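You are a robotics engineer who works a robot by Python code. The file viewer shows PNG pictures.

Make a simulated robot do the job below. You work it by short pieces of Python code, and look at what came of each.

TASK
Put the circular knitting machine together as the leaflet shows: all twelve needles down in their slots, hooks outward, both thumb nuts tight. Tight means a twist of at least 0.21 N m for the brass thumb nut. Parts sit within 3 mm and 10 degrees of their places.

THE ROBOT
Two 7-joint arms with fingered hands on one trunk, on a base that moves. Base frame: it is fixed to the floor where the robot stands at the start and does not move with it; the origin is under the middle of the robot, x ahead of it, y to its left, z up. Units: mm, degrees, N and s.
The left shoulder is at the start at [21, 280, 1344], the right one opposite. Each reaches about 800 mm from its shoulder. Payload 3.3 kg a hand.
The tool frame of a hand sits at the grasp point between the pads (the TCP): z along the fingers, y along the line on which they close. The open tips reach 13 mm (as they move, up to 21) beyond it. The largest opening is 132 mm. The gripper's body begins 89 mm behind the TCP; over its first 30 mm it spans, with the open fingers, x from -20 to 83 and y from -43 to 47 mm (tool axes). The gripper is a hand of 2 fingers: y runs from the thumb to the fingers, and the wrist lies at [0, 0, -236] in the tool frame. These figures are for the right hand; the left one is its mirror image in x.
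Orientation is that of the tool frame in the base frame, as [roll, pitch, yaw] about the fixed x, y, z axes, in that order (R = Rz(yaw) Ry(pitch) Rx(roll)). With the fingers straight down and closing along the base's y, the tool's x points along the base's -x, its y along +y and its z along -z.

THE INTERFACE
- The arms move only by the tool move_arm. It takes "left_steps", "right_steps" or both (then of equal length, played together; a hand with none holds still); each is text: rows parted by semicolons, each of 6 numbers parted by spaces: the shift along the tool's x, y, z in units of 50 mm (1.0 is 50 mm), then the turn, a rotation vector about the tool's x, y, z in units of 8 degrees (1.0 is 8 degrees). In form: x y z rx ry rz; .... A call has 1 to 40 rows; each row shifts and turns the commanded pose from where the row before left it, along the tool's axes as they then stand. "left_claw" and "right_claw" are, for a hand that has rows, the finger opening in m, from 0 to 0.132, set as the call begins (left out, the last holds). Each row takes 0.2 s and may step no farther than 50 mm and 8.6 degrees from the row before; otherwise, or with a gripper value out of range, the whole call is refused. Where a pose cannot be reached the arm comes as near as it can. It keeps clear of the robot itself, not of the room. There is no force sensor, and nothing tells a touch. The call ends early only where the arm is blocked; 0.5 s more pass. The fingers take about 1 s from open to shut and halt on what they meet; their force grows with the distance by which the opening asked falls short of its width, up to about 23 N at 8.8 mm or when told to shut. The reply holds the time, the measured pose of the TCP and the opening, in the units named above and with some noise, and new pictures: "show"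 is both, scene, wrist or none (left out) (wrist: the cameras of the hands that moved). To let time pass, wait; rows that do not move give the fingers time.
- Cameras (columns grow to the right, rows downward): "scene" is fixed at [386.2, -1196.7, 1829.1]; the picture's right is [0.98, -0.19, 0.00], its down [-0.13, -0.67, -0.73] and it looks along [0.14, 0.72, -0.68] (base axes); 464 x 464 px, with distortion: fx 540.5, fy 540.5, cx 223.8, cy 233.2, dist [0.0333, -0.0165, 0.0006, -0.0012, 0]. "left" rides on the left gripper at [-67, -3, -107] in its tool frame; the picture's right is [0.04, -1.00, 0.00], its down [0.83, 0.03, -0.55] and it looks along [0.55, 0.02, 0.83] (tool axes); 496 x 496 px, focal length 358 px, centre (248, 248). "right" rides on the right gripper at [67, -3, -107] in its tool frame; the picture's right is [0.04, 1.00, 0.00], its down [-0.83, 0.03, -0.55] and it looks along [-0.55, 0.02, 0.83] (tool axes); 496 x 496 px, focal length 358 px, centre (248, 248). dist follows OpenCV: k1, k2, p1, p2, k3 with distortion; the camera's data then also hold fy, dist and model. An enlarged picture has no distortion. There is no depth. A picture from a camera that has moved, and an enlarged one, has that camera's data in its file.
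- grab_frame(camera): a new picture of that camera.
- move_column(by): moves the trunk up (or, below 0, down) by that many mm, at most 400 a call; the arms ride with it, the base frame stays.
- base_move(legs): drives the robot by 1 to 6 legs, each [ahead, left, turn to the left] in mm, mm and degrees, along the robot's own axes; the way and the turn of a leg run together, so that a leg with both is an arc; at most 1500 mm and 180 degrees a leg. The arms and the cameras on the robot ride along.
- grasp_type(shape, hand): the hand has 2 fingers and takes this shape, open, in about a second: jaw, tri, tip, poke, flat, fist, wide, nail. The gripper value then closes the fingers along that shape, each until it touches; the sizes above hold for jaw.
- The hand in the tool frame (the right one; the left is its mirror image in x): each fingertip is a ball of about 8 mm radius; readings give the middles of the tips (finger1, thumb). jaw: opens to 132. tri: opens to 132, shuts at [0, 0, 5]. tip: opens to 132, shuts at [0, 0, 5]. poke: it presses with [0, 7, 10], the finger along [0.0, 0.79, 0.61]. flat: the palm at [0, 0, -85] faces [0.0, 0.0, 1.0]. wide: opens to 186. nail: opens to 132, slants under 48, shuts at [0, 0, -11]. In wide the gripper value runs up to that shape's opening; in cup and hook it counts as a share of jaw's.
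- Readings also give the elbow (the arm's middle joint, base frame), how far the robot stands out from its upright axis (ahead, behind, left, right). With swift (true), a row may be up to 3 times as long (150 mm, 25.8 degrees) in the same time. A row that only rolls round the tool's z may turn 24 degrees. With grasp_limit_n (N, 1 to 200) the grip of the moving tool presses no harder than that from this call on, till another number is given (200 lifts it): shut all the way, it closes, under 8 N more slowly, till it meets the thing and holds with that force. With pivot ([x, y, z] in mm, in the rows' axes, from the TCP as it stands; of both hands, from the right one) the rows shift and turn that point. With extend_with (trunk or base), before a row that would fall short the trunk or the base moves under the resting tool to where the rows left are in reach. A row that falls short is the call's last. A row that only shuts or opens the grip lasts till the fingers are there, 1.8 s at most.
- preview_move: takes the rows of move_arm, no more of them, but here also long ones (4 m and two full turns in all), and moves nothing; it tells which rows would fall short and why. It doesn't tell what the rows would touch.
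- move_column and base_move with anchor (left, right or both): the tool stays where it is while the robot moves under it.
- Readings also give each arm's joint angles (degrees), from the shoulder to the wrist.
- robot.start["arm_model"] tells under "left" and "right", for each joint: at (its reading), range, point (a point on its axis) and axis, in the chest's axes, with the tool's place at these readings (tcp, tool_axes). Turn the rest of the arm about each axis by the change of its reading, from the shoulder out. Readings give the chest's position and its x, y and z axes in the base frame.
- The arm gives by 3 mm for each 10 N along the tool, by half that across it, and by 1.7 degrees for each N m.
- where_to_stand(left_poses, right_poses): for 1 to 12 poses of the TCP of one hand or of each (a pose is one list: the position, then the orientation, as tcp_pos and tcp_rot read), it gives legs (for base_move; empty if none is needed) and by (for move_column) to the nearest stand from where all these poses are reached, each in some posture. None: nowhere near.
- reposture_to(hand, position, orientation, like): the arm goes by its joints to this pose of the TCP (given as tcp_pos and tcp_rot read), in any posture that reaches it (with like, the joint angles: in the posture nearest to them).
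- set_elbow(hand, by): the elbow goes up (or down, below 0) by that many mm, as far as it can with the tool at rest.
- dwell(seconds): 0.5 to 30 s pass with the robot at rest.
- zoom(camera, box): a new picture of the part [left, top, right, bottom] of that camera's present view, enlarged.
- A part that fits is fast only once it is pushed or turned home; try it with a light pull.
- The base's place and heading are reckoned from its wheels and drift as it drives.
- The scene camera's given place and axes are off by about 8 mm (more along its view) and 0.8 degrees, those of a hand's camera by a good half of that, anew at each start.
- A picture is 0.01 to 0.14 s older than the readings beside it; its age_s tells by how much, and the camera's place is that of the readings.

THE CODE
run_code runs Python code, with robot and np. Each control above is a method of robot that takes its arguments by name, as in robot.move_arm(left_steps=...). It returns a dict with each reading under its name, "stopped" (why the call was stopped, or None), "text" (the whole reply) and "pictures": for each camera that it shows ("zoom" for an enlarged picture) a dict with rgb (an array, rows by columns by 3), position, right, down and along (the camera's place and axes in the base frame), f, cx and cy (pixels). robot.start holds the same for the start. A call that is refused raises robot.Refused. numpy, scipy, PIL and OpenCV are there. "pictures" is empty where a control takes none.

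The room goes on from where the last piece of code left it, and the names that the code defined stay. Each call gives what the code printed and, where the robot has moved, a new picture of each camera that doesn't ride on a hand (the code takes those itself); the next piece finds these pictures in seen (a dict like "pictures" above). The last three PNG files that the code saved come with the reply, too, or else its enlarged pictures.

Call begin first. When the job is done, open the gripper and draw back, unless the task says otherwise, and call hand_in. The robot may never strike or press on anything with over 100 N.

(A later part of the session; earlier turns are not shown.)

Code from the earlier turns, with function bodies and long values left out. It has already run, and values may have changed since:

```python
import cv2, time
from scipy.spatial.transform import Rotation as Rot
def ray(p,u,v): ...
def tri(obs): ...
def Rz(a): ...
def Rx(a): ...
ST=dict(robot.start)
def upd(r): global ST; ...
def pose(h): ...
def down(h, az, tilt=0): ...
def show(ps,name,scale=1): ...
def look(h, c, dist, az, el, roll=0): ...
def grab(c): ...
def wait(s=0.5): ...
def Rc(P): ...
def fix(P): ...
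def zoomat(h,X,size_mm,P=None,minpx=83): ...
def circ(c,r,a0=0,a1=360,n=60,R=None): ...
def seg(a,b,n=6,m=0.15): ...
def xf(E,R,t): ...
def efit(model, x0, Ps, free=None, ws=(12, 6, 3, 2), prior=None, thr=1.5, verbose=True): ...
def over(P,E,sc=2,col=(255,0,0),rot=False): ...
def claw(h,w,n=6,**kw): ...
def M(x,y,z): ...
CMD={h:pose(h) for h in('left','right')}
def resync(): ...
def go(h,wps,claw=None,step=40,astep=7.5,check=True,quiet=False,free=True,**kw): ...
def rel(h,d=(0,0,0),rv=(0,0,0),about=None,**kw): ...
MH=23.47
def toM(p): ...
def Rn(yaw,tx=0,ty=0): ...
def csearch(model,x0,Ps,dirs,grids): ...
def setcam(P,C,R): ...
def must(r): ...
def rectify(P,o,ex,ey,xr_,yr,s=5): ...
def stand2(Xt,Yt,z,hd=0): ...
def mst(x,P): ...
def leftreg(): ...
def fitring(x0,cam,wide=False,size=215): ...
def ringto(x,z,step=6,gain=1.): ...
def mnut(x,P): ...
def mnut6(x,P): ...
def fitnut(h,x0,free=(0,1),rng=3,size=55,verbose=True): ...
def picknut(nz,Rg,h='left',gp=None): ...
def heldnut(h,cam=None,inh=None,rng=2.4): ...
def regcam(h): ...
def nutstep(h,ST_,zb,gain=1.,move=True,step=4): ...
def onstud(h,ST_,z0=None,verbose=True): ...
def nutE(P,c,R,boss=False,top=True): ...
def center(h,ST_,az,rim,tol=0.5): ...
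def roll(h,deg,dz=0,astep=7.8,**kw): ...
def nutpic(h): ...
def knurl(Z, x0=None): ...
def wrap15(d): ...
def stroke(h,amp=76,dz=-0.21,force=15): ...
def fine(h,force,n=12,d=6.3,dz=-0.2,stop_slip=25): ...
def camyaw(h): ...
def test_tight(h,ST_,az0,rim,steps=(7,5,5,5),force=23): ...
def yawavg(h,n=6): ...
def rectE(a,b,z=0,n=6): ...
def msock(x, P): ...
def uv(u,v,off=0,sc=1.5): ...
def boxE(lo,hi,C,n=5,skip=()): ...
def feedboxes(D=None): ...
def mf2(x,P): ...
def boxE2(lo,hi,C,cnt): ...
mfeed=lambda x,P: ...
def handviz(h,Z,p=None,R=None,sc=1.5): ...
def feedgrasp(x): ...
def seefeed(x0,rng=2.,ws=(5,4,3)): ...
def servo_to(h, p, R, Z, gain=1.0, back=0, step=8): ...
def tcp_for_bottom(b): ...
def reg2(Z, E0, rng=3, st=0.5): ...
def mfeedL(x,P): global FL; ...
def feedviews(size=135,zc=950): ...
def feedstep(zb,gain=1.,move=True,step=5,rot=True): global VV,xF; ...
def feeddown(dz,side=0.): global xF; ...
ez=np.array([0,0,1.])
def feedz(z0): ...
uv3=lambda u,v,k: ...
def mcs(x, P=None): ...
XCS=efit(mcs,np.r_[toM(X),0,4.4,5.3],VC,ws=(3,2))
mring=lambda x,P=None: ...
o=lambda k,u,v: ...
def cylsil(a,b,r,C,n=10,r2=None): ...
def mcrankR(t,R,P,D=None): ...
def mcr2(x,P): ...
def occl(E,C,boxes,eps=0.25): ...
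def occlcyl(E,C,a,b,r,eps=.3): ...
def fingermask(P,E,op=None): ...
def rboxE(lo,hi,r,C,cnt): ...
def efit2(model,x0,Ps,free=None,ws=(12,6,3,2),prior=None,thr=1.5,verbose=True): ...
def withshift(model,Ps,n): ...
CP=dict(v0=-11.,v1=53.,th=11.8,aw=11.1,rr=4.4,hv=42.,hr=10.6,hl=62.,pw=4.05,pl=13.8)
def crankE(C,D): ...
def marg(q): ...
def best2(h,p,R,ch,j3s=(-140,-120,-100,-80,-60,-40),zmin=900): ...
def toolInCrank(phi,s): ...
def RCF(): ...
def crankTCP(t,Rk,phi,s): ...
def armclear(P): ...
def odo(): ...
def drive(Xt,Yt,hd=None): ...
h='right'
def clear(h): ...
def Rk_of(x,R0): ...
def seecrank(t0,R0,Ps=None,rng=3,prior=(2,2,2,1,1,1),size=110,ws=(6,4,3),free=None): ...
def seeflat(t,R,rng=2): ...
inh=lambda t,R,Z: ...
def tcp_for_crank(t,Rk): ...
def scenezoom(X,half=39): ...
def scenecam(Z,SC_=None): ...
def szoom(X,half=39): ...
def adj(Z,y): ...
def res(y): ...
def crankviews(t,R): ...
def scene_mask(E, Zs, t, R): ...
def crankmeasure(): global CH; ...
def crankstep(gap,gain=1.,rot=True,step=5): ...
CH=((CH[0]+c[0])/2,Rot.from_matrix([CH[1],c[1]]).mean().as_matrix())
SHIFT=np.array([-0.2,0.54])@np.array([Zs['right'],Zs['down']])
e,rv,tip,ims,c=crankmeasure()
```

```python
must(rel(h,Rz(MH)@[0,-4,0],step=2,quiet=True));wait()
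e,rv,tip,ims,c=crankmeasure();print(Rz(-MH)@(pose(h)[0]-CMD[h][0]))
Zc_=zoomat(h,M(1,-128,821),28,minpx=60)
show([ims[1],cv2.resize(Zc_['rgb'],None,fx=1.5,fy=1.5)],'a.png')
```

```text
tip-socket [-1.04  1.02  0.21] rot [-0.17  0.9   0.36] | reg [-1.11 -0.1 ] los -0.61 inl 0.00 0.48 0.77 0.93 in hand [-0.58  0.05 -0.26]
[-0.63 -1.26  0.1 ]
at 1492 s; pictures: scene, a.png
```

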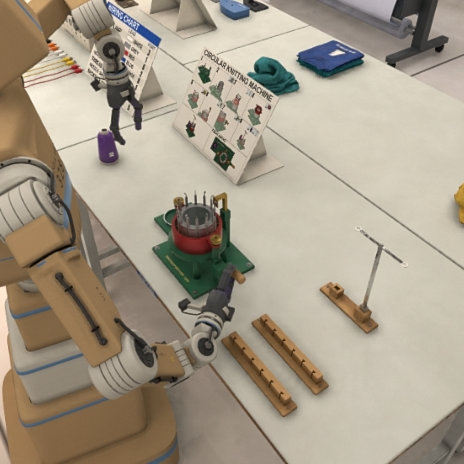

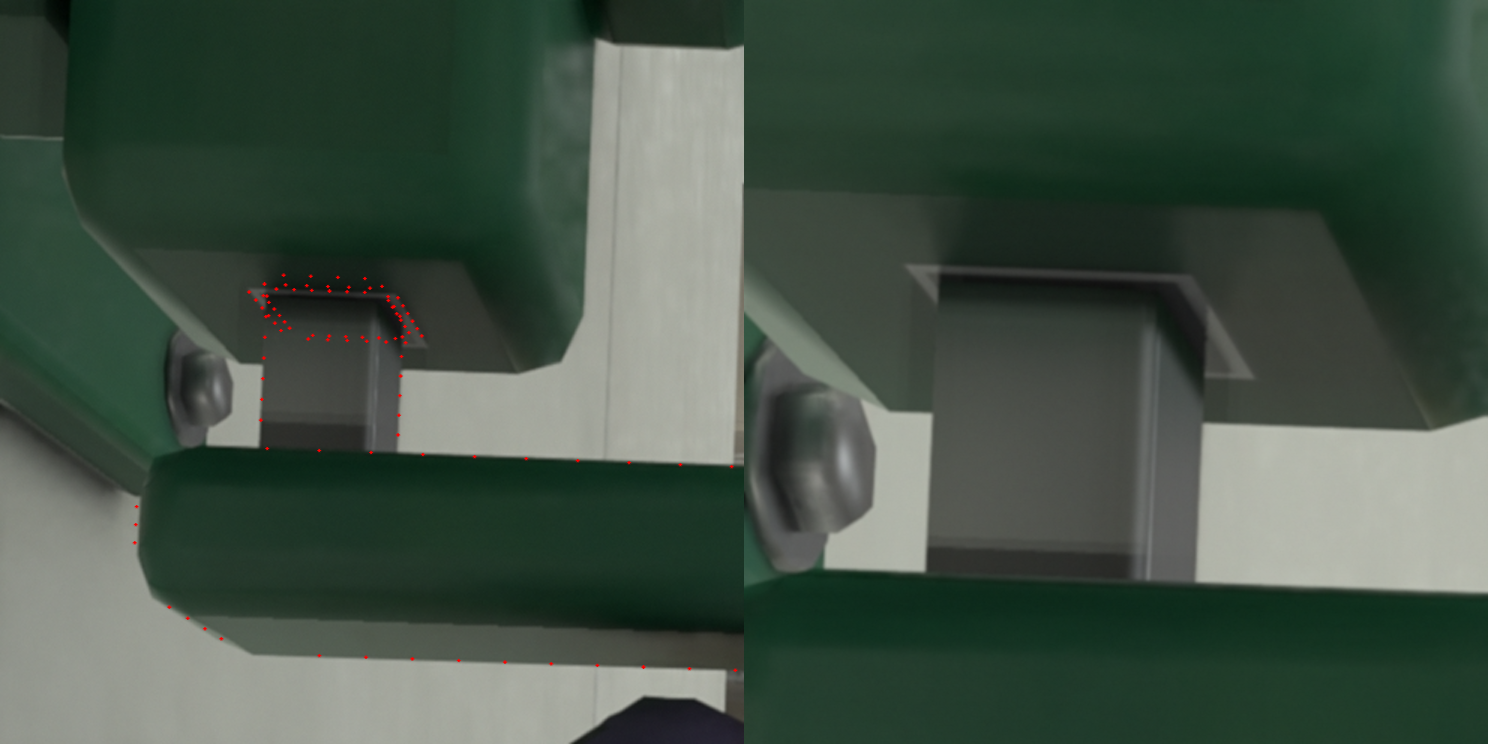

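```python
def decalE():
    a=XCS[5];E=np.vstack([seg([-a,-a,0],[-a,a,0],14,.06),seg([-a,a,0],[a,a,0],5,.1)[[0,1,3,4]],seg([-a,-a,0],[-a+2.5,-a,0],2,.3),seg([a,a-1.2,0],[a,a,0],2,.3)])
    return xf(E,Rz(MH)@Rx(90),M(*XCS[:3]))
def closeup():
    Z=zoomat(h,M(1,-128,821),28,minpx=60);Z2,b,j=reg2(Z,decalE(),2.5,.2);return Z2,b,j
Z2,b,j=closeup();print(b,j)
def enh(a,g=2.2): return np.clip((a.astype(float)-15)*g,0,255).astype(np.uint8)
Ze=dict(Z2);Ze['rgb']=enh(Z2['rgb']);Ze.pop('sm',None)
peg0=xf(np.vstack([seg([sx*4,0,sz*4],[sx*4,-10,sz*4],8,0) for sx in(-1,1) for sz in (-1,1)]),Rz(MH),M(*XCS[:3]))
show([over(Ze,np.vstack([mcs(XCS),peg0]),1.7),rectify(Ze,M(*XCS[:3]),Rz(MH)[:,0],ez,(-8,14),(-9,9),40)],'a.png')
```

```text
[-0.92  0.26] 0.9090909090909091
at 1492 s; pictures: a.png
```

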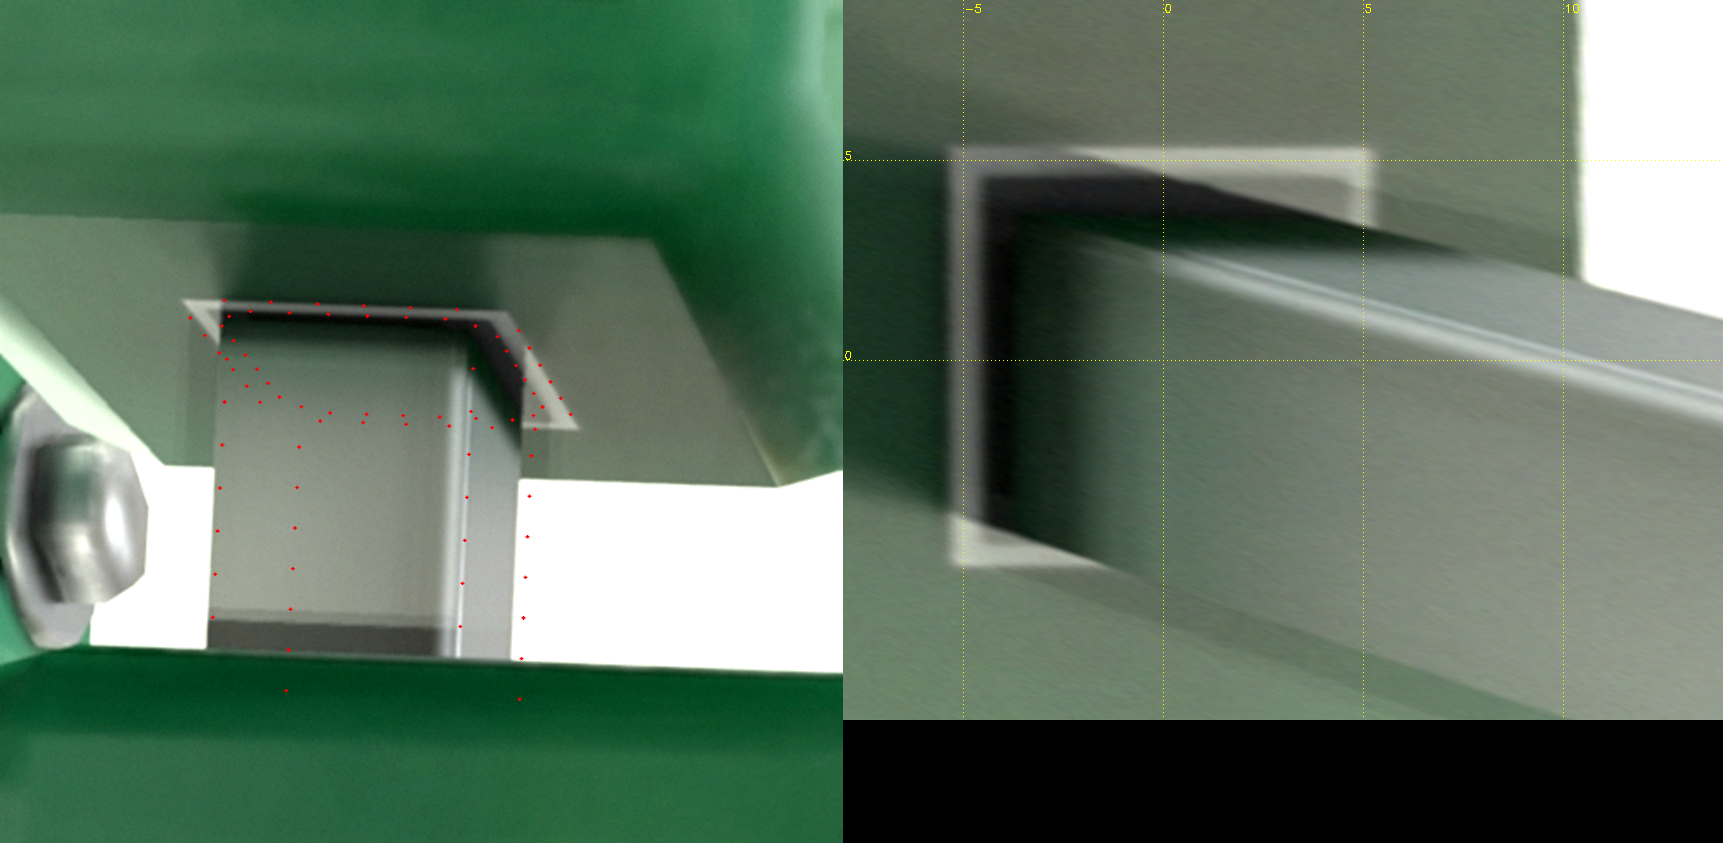

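```python
def pegview():
    Z2,b,j=closeup();Ze=dict(Z2);Ze['rgb']=enh(Z2['rgb'])
    # sideways offset of the peg's outline (z + 0.27 Xt)
    C=Rz(-MH)@(Z2['position']-M(*XCS[:3]))
    def m(y,P):
        E=np.vstack([seg([-3.9,-2,-3.9+y[0]-y[1]+y[2]*-2],[-3.9,-9,-3.9+y[0]-y[1]+y[2]*-9],8,0),seg([3.9,-2,3.9+y[0]+y[1]+y[2]*-2],[3.9,-9,3.9+y[0]+y[1]+y[2]*-9],8,0)]);return xf(E,Rz(MH),M(*XCS[:3]))
    y=csearch(m,[0,0,0.],[Z2],np.eye(3)[[0]],[np.arange(-1.5,1.6,.1)]);y=efit(m,y,[Z2],ws=(4,3),prior=[2,.3,.02],verbose=False)
    print(' peg outline offset %.2f width %+.2f slope %.2f deg'%(y[0],y[1],np.degrees(y[2])),'reg',b,'%.2f %.2f'%(j,efit.inl),'lag',Rz(-MH)@(pose(h)[0]-CMD[h][0]))
    return rectify(Ze,M(*XCS[:3]),Rz(MH)[:,0],ez,(-8,14),(-9,9),30),y
im0,y=pegview()
must(rel(h,Rz(MH)@[-0.1,-0.8,0.6],quiet=True));wait()
im1,y=pegview();e,rv,tip,ims,c=crankmeasure()
show([im0,im1],'a.png')
```

```text
peg outline offset -0.34 width +0.07 slope -0.48 deg reg [-0.92  0.26] 0.91 0.88 lag [-0.63 -1.26  0.1 ]
 peg outline offset -0.33 width +0.05 slope -0.71 deg reg [-0.84  0.44] 0.91 0.88 lag [-0.88  0.   -0.5 ]
 tip-socket [-0.78  0.19  0.19] rot [-0.34  1.04  0.65] | reg [-1.04  0.07] los -0.52 inl 0.00 0.48 0.75 0.93 in hand [-0.45 -0.07 -0.45]
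at 1493 s; pictures: scene, a.png
```

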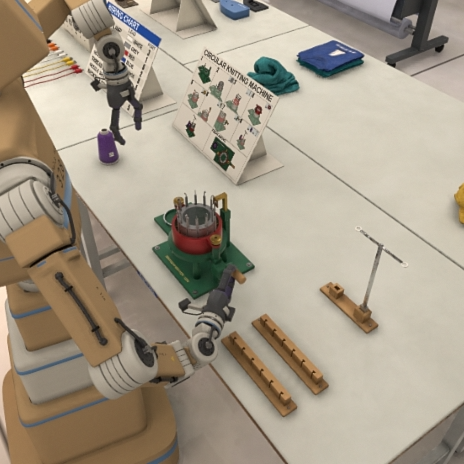

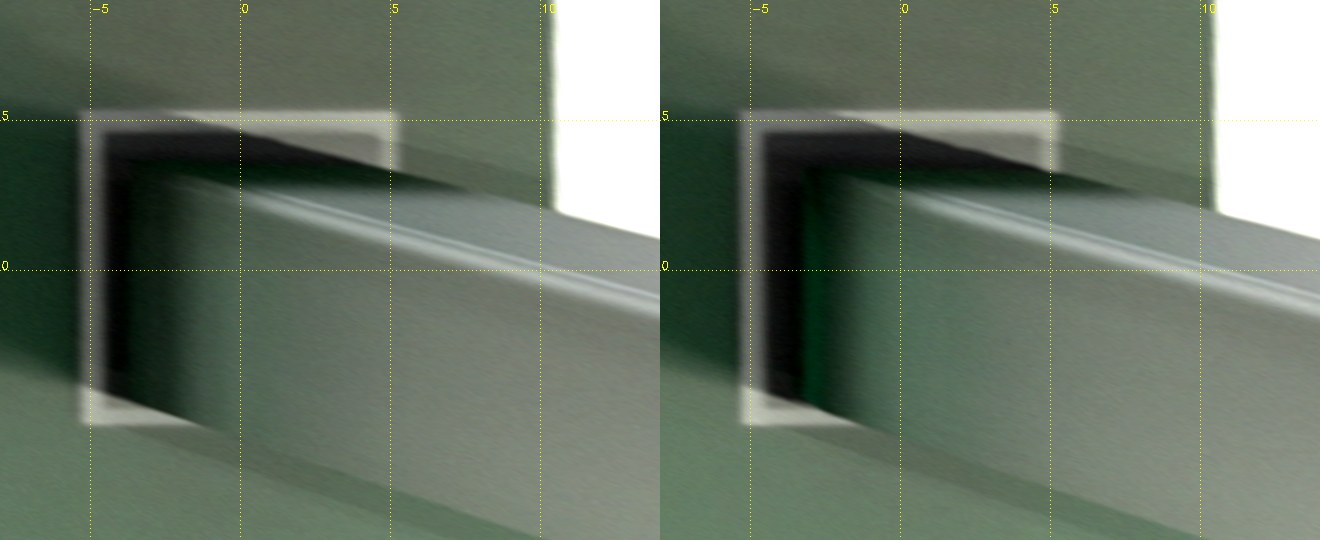

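```python
for k in range(4):
    must(rel(h,Rz(MH)@[-0.2 if k==0 else 0,0,0.45],quiet=True));wait()
    im1,y=pegview()
    if y[0]>-0.1: break
must(rel(h,Rz(MH)@[0,2.5,0],step=1.25,quiet=True));wait()
im2,y=pegview();e,rv,tip,ims,c=crankmeasure()
show([im1,im2],'a.png');show(ims,'b.png')
```

```text
peg outline offset 0.16 width +0.07 slope -0.68 deg reg [-1.03  0.17] 0.91 0.88 lag [-1.25  0.45 -0.65]
 peg outline offset 0.25 width +0.07 slope -1.11 deg reg [-1.03  0.33] 0.91 0.81 lag [-1.23 -1.2   0.15]
 tip-socket [-1.07  1.54  1.11] rot [-0.68  0.81  0.41] | reg [-1.51 -0.45] los -0.62 inl 0.00 0.50 0.71 0.68 in hand [-0.76 -0.31 -0.4 ]
at 1495 s; pictures: scene, a.png, b.png
```

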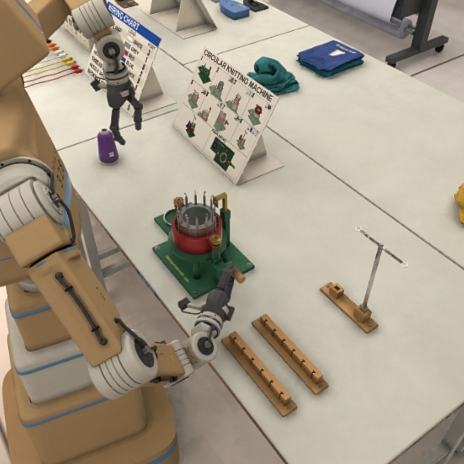

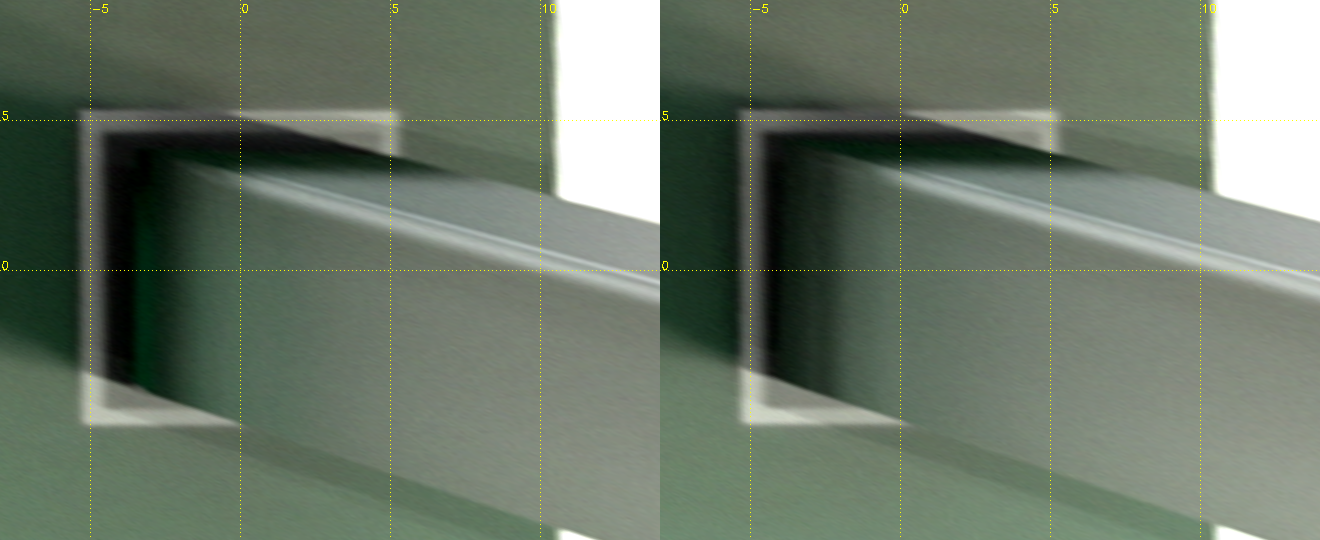

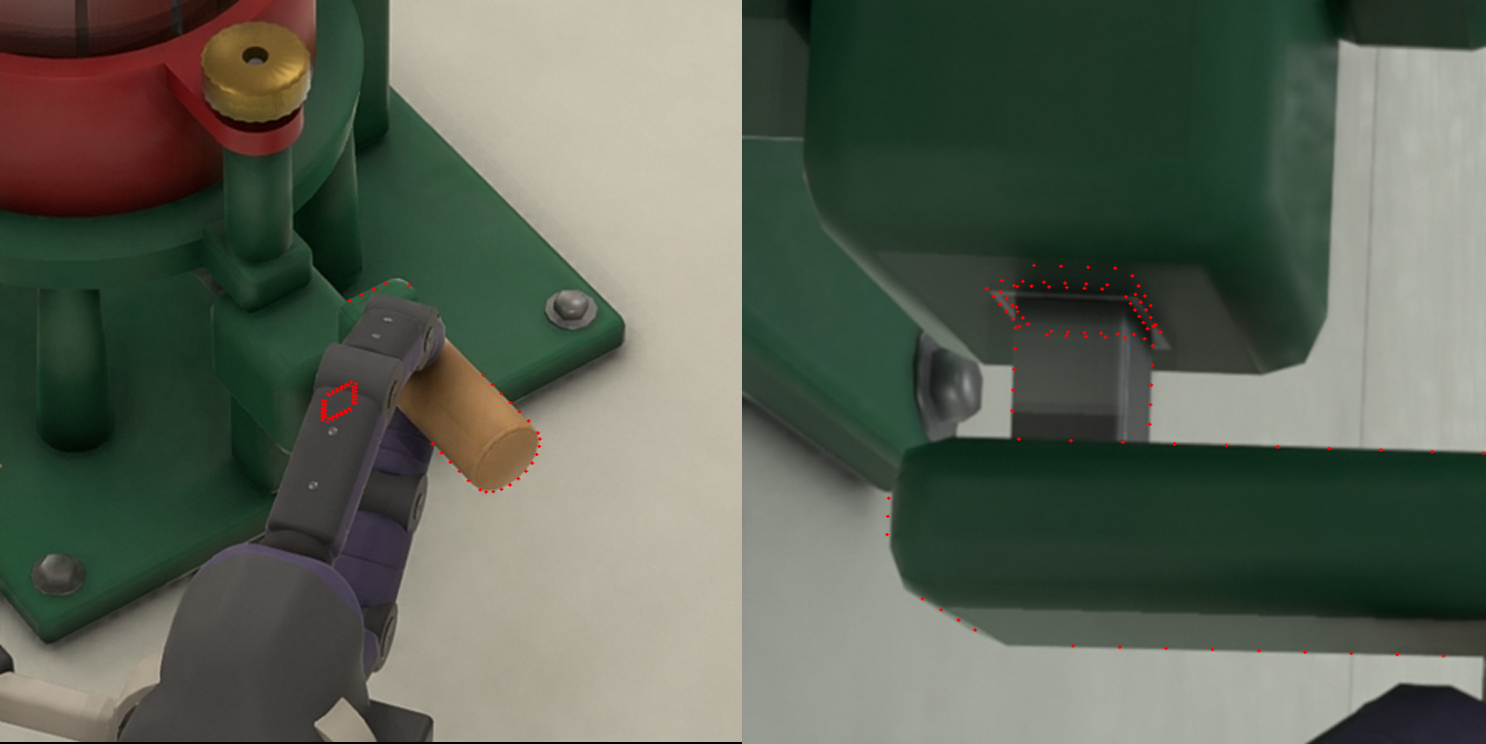

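```python
def housingreg():
    Z=zoomat(h,M(1,-130,824),45);Zc=zoomat(h,M(1,-128,821),28,minpx=60);Z2,b,j=reg2(Zc,decalE(),2.5,.2);return setcam(Z,Z2['position'],Rc(Z)),Z2,j
def gapm(g0):
    Z,Z2,j=housingreg()
    m=lambda y,P:xf(seg([-CP['aw']+CP['rr']*(1-np.sin(.25)),-y[0]-y[1]*-4-CP['rr']*(1-np.cos(.25)),-4],[-CP['aw']+CP['rr']*(1-np.sin(.25)),-y[0]-y[1]*20-CP['rr']*(1-np.cos(.25)),20],16,0),Rz(MH),M(*XCS[:3]))
    y=csearch(m,[g0,0.],[Z],np.eye(2)[[0]],[np.arange(-3,3.1,.15)]);y=efit(m,y,[Z],ws=(4,3),verbose=False)
    F=fix(grab(h));t,R,Ps=seecrank(F['tp']+F['tR']@CH[0],F['tR']@CH[1],rng=2,prior=(.3,.3,.3,.5,.5,.5),size=100,ws=(6,4,3))
    print(' gap %.2f lean %.2f deg, reg %.2f inl %.2f'%(y[0],np.degrees(y[1]),j,efit.inl),'in hand',inh(t,R,Ps[0])[0]-CH[0],'lag',Rz(-MH)@(pose(h)[0]-CMD[h][0]))
    return y[0],over(Z,np.vstack([m(y,Z),decalE()]),1.3)
g,im0=gapm(11.5)
must(rel(h,Rz(MH)@[0,2,0],step=1,quiet=True));wait()
g,im1=gapm(g-1)
show([im0,im1],'a.png')
```

```text
gap 11.22 lean -0.58 deg, reg 0.91 inl 0.67 in hand [-0.76 -0.3  -0.43] lag [-1.23 -1.2   0.15]
 gap 7.69 lean 0.21 deg, reg 0.91 inl 0.67 in hand [-0.25 -0.28  0.37] lag [-1.29 -0.15 -0.95]
at 1497 s; pictures: scene, a.png
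```

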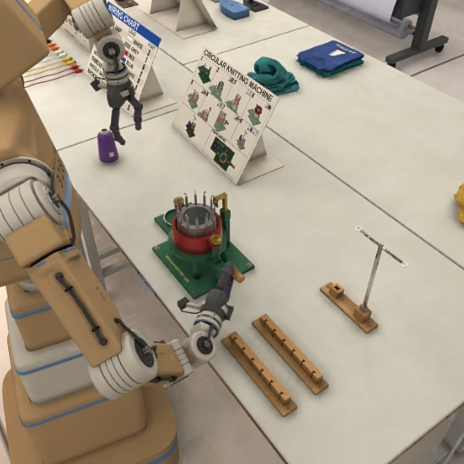

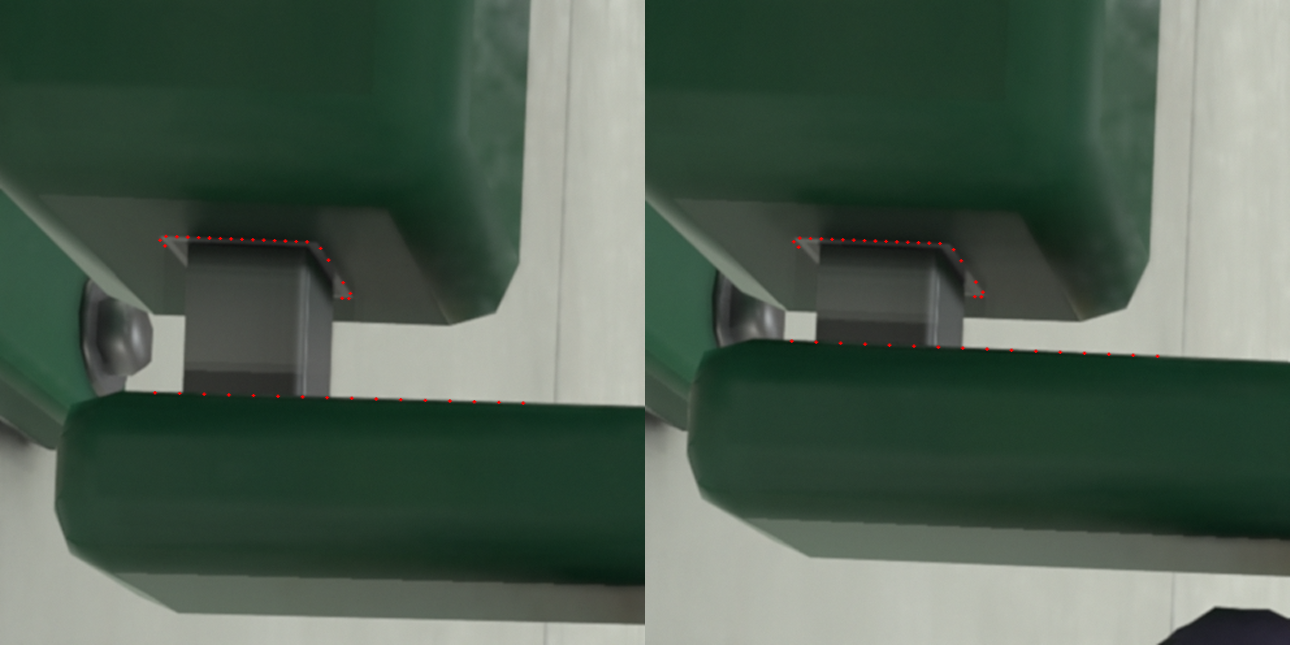

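```python
ims=[]
for d in (3,2.5,2):
    must(rel(h,Rz(MH)@[0,d,0],step=1.25,quiet=True));wait()
    g0=g;g,im=gapm(max(g-d,0.5));ims.append(im)
    if g0-g<0.3*d: break
show(ims,'a.png')
```

```text
gap 5.37 lean -0.20 deg, reg 0.91 inl 0.61 in hand [-0.38 -0.53  0.1 ] lag [-0.76 -0.78  0.45]
 gap 2.64 lean 0.04 deg, reg 0.73 inl 0.56 in hand [ 0.03 -0.39  0.12] lag [-0.73 -0.81 -0.05]
 gap 0.64 lean 0.11 deg, reg 0.77 inl 0.56 in hand [-0.62 -0.12  1.18] lag [-0.13 -0.25 -0.05]
at 1501 s; pictures: scene, a.png
```

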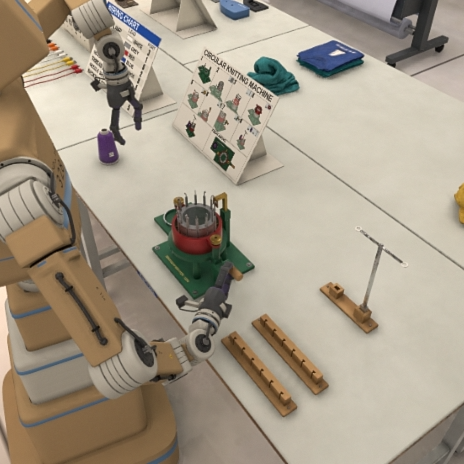

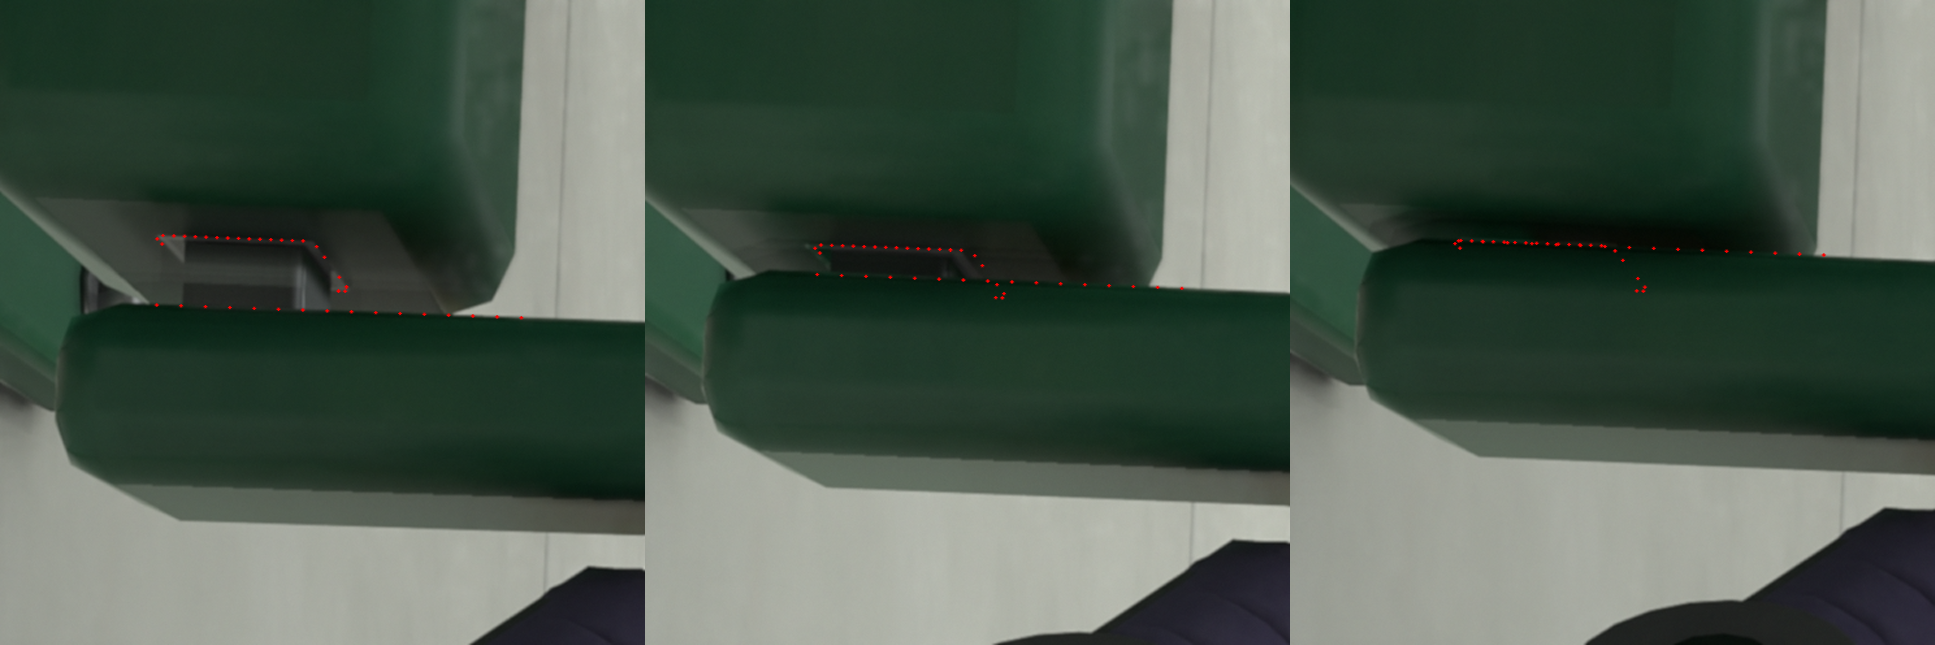

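```python
ims=[]
def armpic():
    Z=zoomat(h,M(1,-132,835),75);return cv2.resize(Z['rgb'],None,fx=1.3,fy=1.3)
must(rel(h,Rz(MH)@[0,2.8,0],step=1.0,quiet=True));wait();print('lag',Rz(-MH)@(pose(h)[0]-CMD[h][0]));ims.append(armpic())
must(rel(h,Rz(MH)@[0,-1.8,0],step=1.0,quiet=True));wait();print('lag',Rz(-MH)@(pose(h)[0]-CMD[h][0]));ims.append(armpic())
claw(h,21,4);claw(h,38,5);wait(1);print('lag',Rz(-MH)@(pose(h)[0]-CMD[h][0]));ims.append(armpic())
show(ims,'a.png')
```

```text
lag [-2.   -2.61  0.05]
lag [-2.24 -0.61 -0.05]
lag [-1.33  0.32  0.35]
at 1507 s; pictures: scene, a.png
```

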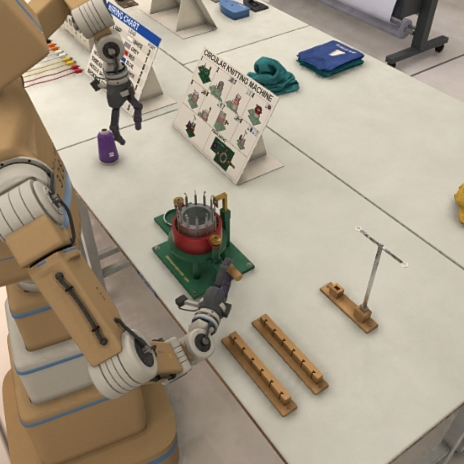

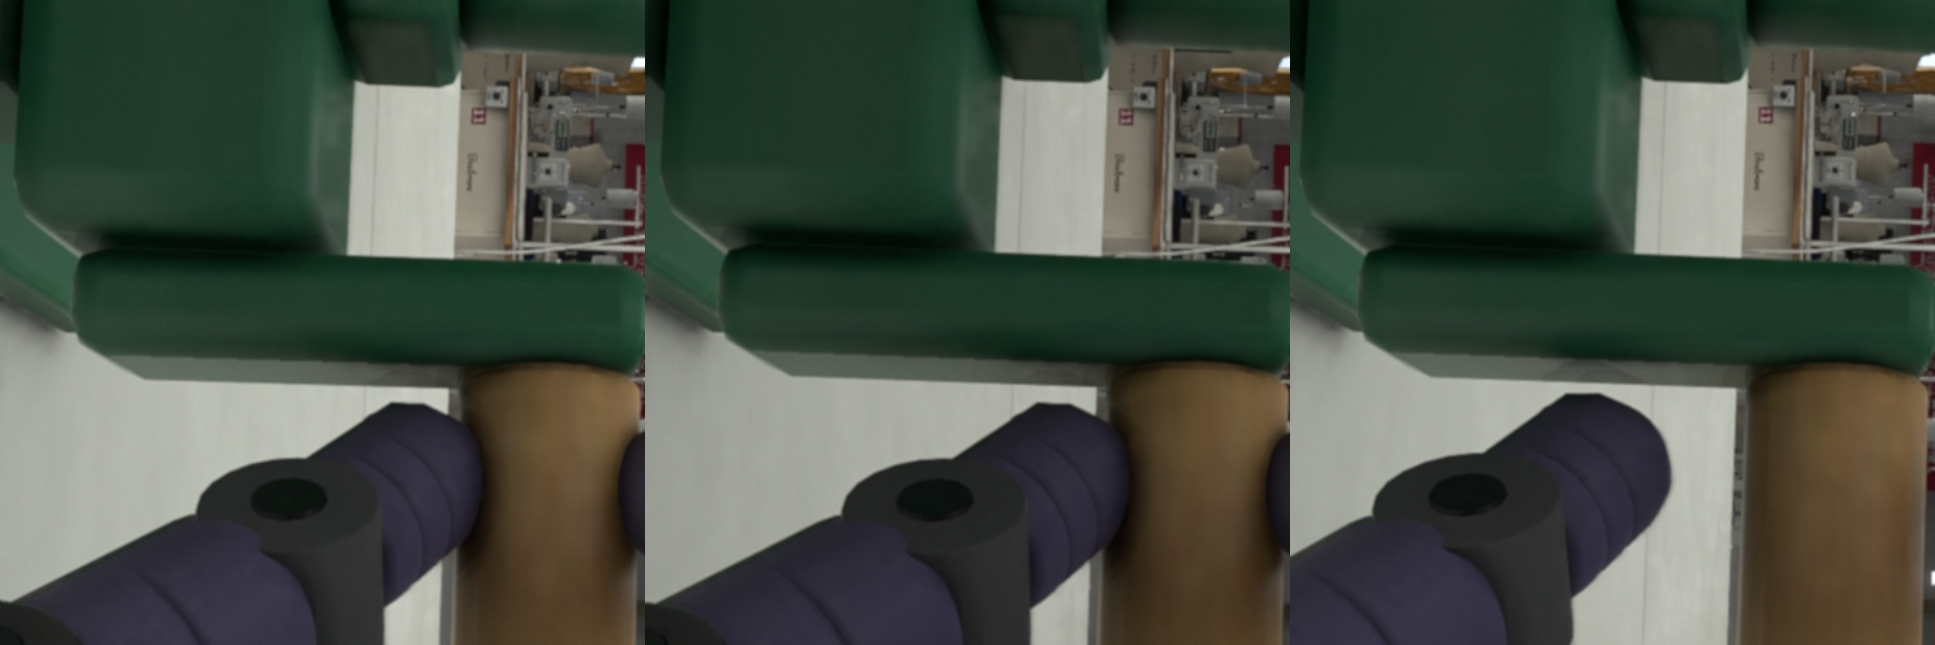

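```python
resync();p,R=CMD[h]
must(go(h,[(p-R[:,2]*30,R,8),(p-R[:,2]*55+[0,0,10],R,15)],quiet=True));wait()
tF=M(*XCS[:3])+Rz(MH)@[0,-0.5,0]
Zs=szoom(M(0,-140,845));Zs=setcam(Zs,Zs['position']-SHIFT,Rc(Zs))
ZB=zoomat(h,M(1,-150,842),120)
t,R_,Ps=seecrank(tF,RCF(),Ps=[Zs],rng=1,prior=(.5,2,.5,2,2,2),ws=(3,2));print(toM(t),np.degrees(Rot.from_matrix(Rz(-MH)@R_@RCF().T@Rz(MH)).as_rotvec()),efit.inl)
show([over(Zs,mcrankR(tF,RCF(),Zs),1.6),over(ZB,mcrankR(tF,RCF(),ZB),1.5)],'a.png')
```

```text
[   0.82 -126.8   820.18] [-0.65  0.37 -0.7 ] 0.8115942028985508
at 1509 s; pictures: scene, a.png
```

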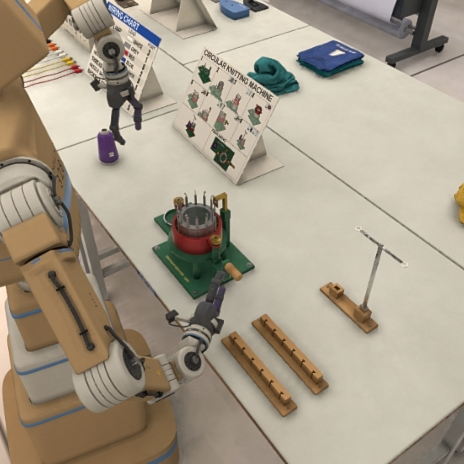

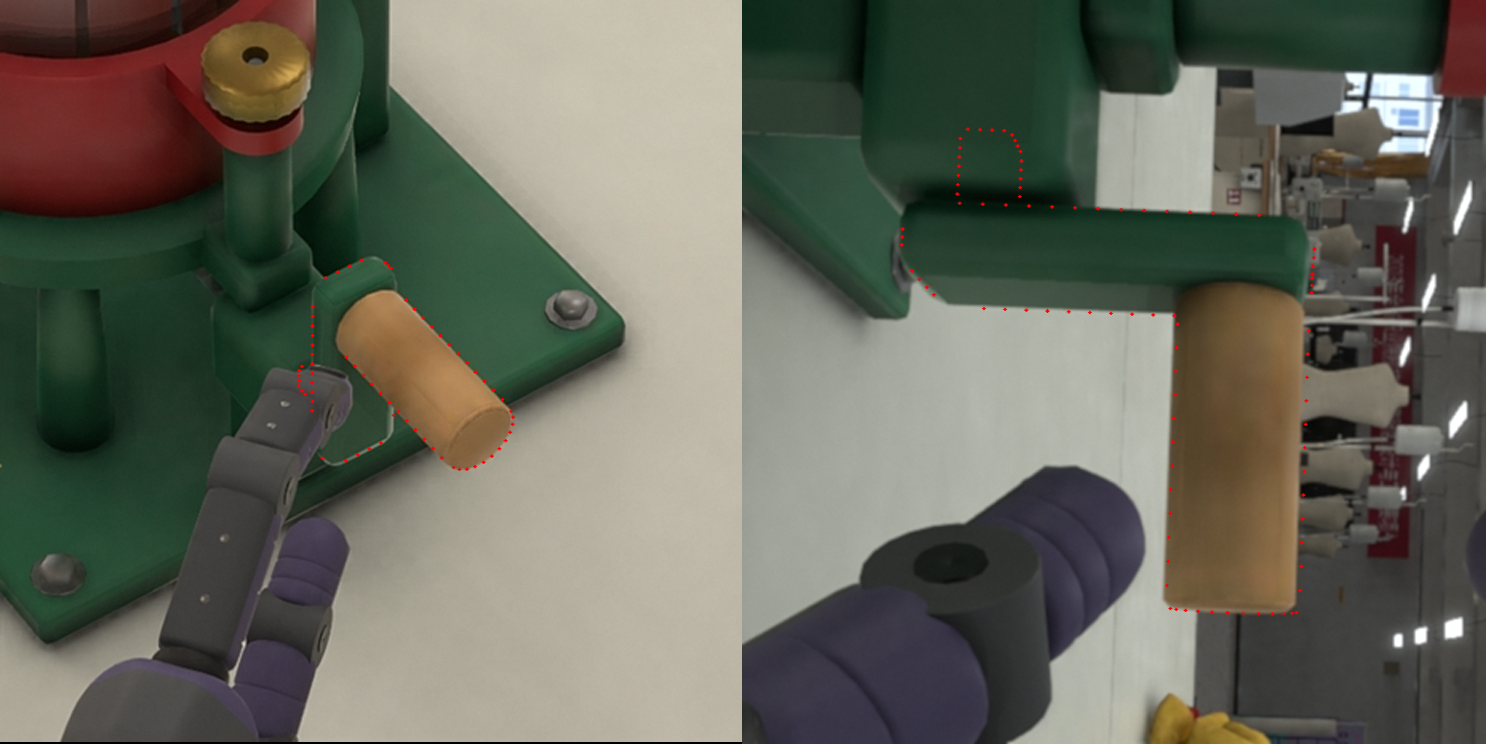

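```python
p,R=CMD[h]
must(go(h,[(p+Rz(MH)@[-10,-30,110],R,25)],quiet=True))
must(go(h,[(M(-60,-230,1010),down(h,MH+40,10),25)],astep=7))
r=upd(robot.move_column(by=60));resync();print(r['stopped'],toM(pose('left')[0]),toM(pose('right')[0]))
ch=(np.array(ST['chest position']),np.array(ST['chest axes']));print(ch[0],odo())
for st in ((-377,127,-12),(-345,127,0),(-345,80,0),(-345,40,0),(-345,100,-8)):
    c_=stand2(st[0],st[1],1305,st[2])
    print(st,[round(best2('left',p_,down('left',MH+a_),c_,(-130,-115,-100,-85))[0]) for p_,a_ in ((M(-2,547,870),-4),(M(-2,547,940),-4),(M(35,169,880),-90),(M(35,169,930),-90))])
```

```text
right t=1515.5 pos=[547.8, -434.7, 1009.7] rot=[-179.7, 9.9, -117.8] open=37.5 j=[109.4, 50.1, -95.6, 114.3, -83.1, 11.7, 13.6] stop=None err [ 1.4  -0.61 -0.3 ] [-0.23 -0.21  0.11]
None [ -29.29  270.75 1097.8 ] [ -58.09 -229.27 1069.3 ]
[ 124.9 -220.5 1291. ] (array([-377.09,  126.82]), np.float64(-12.03582573442415))
(-377, 127, -12) [25, 14, 14, 15]
(-345, 127, 0) [23, 17, 0, 2]
(-345, 80, 0) [24, 17, 8, 9]
(-345, 40, 0) [24, 17, 16, 17]
(-345, 100, -8) [25, 14, 15, 16]
at 1517 s; pictures: scene
```

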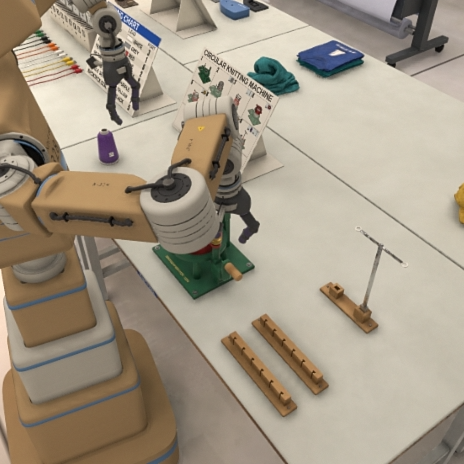

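```python
h='left';CN=M(-2,547,828);VN=[];VNw=[]
for a_,el,d in ((70,35,290),(10,42,270)):
    p,R=look(h,CN,d,MH+a_,el);print(toM(p),best2(h,p,R,ch)[0])
    r=go(h,[(M(-60,380,1020),down(h,MH+10,10)),(p,R)] if a_==70 else [(p,R)],claw=120,step=30)
    if r is None: continue
    wait();P=grab(h);VNw.append(fix(P));VN.append(zoomat(h,CN,170,P))
show([Z['rgb'][::-1,::-1] for Z in VNw],'a.png');show([Z['rgb'][::-1,::-1] for Z in VN],'b.png',1.5)
```

```text
[-51.76 420.27 919.06] -1.9415589768812538
NOT MOVED: left hand would fall short: row 6, 7, 8, 9, 10, 11 (row 6: joint 4 at its end (1 is at the shoulder); short by 11.0 mm and 6.0 degrees; another posture of the arm reaches the last pose; with extend_with the robot looks for a place from which the rows are in reach)

[-109.98  530.98  921.6 ] -99
NOT MOVED: left hand would fall short: row 3, 4, 5, 6, 7, 8, 9 (row 3: joint 4 at its end (1 is at the shoulder); short by 18.0 mm and 4.0 degrees; the last pose is in reach with the trunk moved by 50.0 mm; with extend_with the robot looks for a place from which the rows are in reach)

Traceback (most recent call last):
  File "code206", line 7, in <module>
    show([Z['rgb'][::-1,::-1] for Z in VNw],'a.png');show([Z['rgb'][::-1,::-1] for Z in VN],'b.png',1.5)
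    ~~~~^^^^^^^^^^^^^^^^^^^^^^^^^^^^^^^^^^^^^^^^^^^^
  File "code6", line 28, in show
    H=max(i.shape[0] for i in ims)
ValueError: max() iterable argument is empty
at 1517 s; pictures: scene
```

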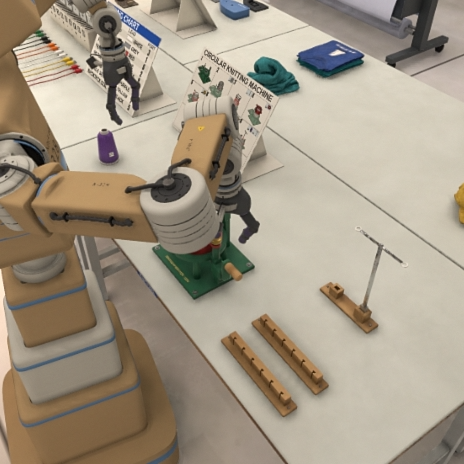

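```python
for a_ in (110,90,60,20,-20,-60,-90):
    row=[]
    for el,d in ((35,250),(45,250),(56,260)):
        p,R=look(h,CN,d,MH+a_,el);row.append((round(best2(h,p,R,ch,(-130,-115,-100))[0]),np.round(toM(p)).astype(int).tolist()))
    print(a_,row)
```

```text
110 [(-7, [31, 449, 896]), (-2, [26, 462, 913]), (5, [22, 473, 937])]
90 [(-6, [-5, 444, 896]), (5, [-5, 457, 913]), (17, [-5, 469, 937])]
60 [(0, [-56, 459, 896]), (10, [-49, 470, 913]), (13, [-43, 481, 937])]
20 [(-99, [-100, 514, 896]), (3, [-87, 519, 913]), (6, [-76, 523, 937])]
-20 [(17, [-98, 585, 896]), (17, [-86, 580, 913]), (6, [-74, 576, 937])]
-60 [(44, [-51, 638, 896]), (24, [-45, 626, 913]), (6, [-38, 616, 937])]
-90 [(21, [1, 650, 896]), (17, [1, 637, 913]), (9, [1, 625, 937])]
at 1517 s; pictures: none, as the robot has not moved
```

```python
VN=[];VNw=[]
for a_,el,d in ((90,50,262),(-20,45,252)):
    p,R=look(h,CN,d,MH+a_,el)
    r=go(h,[(M(10,380,1000),down(h,MH+10,0)),(p,R)] if a_==90 else [(M(-20,520,945),down(h,MH+40,3)),(M(-70,580,935),down(h,MH-20,8)),(p,R)],claw=120,step=30)
    if r is None: continue
    wait();P=grab(h);VNw.append(fix(P));VN.append(zoomat(h,CN,160,P))
show([Z['rgb'][::-1,::-1] for Z in VNw],'a.png');show([Z['rgb'][::-1,::-1] for Z in VN],'b.png',1.5)
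```

```text
left t=1522.7 pos=[338.9, 222.5, 929.9] rot=[179.9, -6.6, 112.1] open=120.8 j=[105.1, 57.4, -125.2, 121.0, -72.6, -6.9, 162.9] stop=None err [-0.88 -1.04  0.14] [ 0.13 -0.05  0.05]
left t=1527.2 pos=[217.5, 307.3, 914.8] rot=[-179.8, -11.7, 2.2] open=120.8 j=[95.3, 111.0, -114.9, 127.6, -62.7, -15.1, 4.2] stop=None err [0.23 0.06 0.33] [ 0.2  -0.19  0.2 ]
at 1528 s; pictures: scene, a.png, b.png
```

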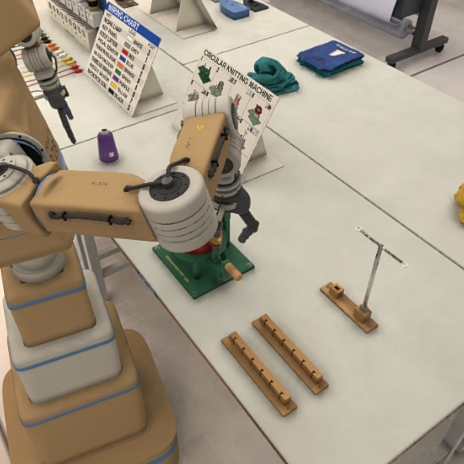

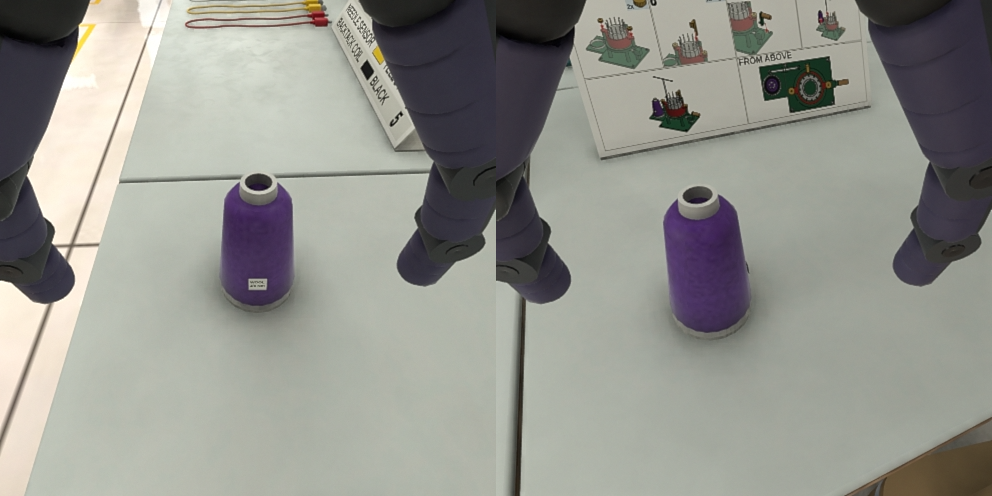

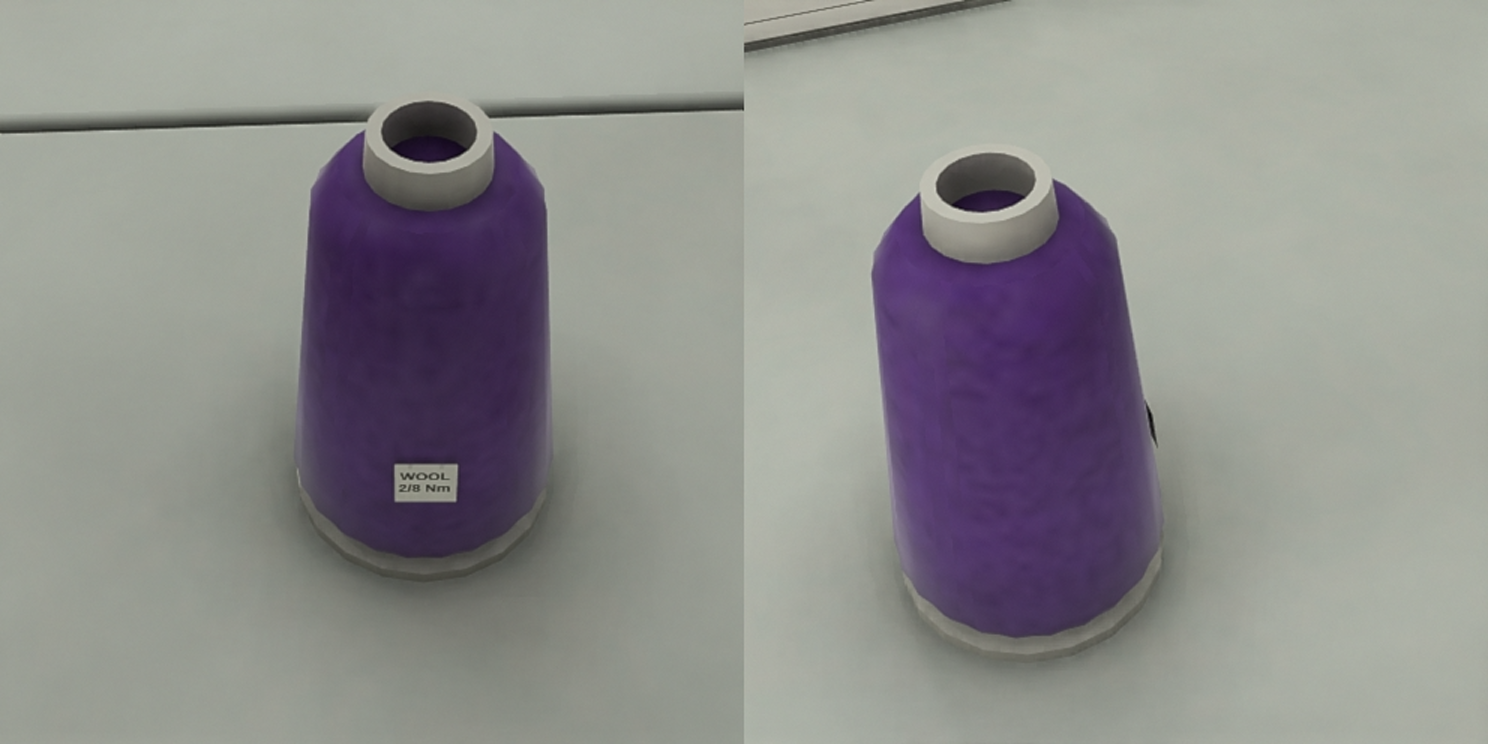

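```python
X,r=tri([(VN[0],*uv(429,131)),(VN[1],*uv(986,182,744))]);print(toM(X),r)
NP_=dict(H=X[2]-761,ri=8.5,ro=11.5,r1=33.,r2=23.,rb=34.5);nks=list(NP_)
def coneSil(C,z1,r1,z2,r2,n=16):
    k=(r1-r2)/(z2-z1);za=z1+r1/k;D=np.hypot(C[0],C[1]);a0=np.arctan2(C[1],C[0]);d=np.arccos(np.clip(k*(za-C[2])/D,-1,1))
    return np.vstack([seg([r1*np.cos(a),r1*np.sin(a),z1],[r2*np.cos(a),r2*np.sin(a),z2],n,.03) for a in (a0+d,a0-d)]),np.degrees(a0),np.degrees(d)
def coneE(C,D,base=True):
    S,a0,d=coneSil(C,18,D['r1'],88,D['r2'])
    E=[circ([0,0,D['H']],D['ri'],n=30),circ([0,0,D['H']],D['ro'],a0-80,a0+80,n=16),S]
    if base: E.append(circ([0,0,0.5],D['rb'],a0-55,a0+55,n=24))
    return np.vstack(E)
def mcone(x,P,D=None,base=True):
    R=Rn(0,x[3],x[4]);return xf(coneE(R.T@(P['position']-x[:3]),NP_ if D is None else D,base),R,x[:3])
mc2=lambda x,P:mcone(np.r_[x[:2],761,0,0],P,dict(zip(nks,x[2:8])))
m=withshift(mc2,VN,8)
x=efit2(m,np.r_[X[:2],[NP_[k] for k in nks],np.zeros(4)],VN,ws=(10,6,4,3),prior=[5]*8+[.3]*4);NP_=dict(zip(nks,x[2:8]));print(toM(np.r_[x[:2],0]),NP_)
XCN=np.r_[x[:2],761,0,0]
o_,d_=ray(VN[0],*uv(426,483))
ts=np.arange(100,400,.1);Y=o_+ts[:,None]*d_-XCN[:3];rr=NP_['r1']+(NP_['r2']-NP_['r1'])*(Y[:,2]-18)/70;i=np.argmax(np.hypot(Y[:,0],Y[:,1])<rr+.5)
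LAB=np.degrees(np.arctan2(Y[i,1],Y[i,0]))-MH;print('label azimuth',LAB,'height',Y[i,2])
show([over(Z,m(x,Z),1.5,rot=True) for Z in VN],'a.png')
```

```text
[ 10.5  567.41 876.42] [0.34 0.34]
fit [317.14 331.58 115.31   9.32   9.32  32.74  25.42  33.6    4.05   1.28  -0.03  -2.83] med 0.33 inl 0.91
[ 14.75 565.76   0.  ] {'H': np.float64(115.30878076803562), 'ri': np.float64(9.319173627101103), 'ro': np.float64(9.319255996346547), 'r1': np.float64(32.739655383894245), 'r2': np.float64(25.420170522590507), 'rb': np.float64(33.596307975538124)}
label azimuth -100.35375913366126 height 41.21408517268026
at 1528 s; pictures: a.png
```

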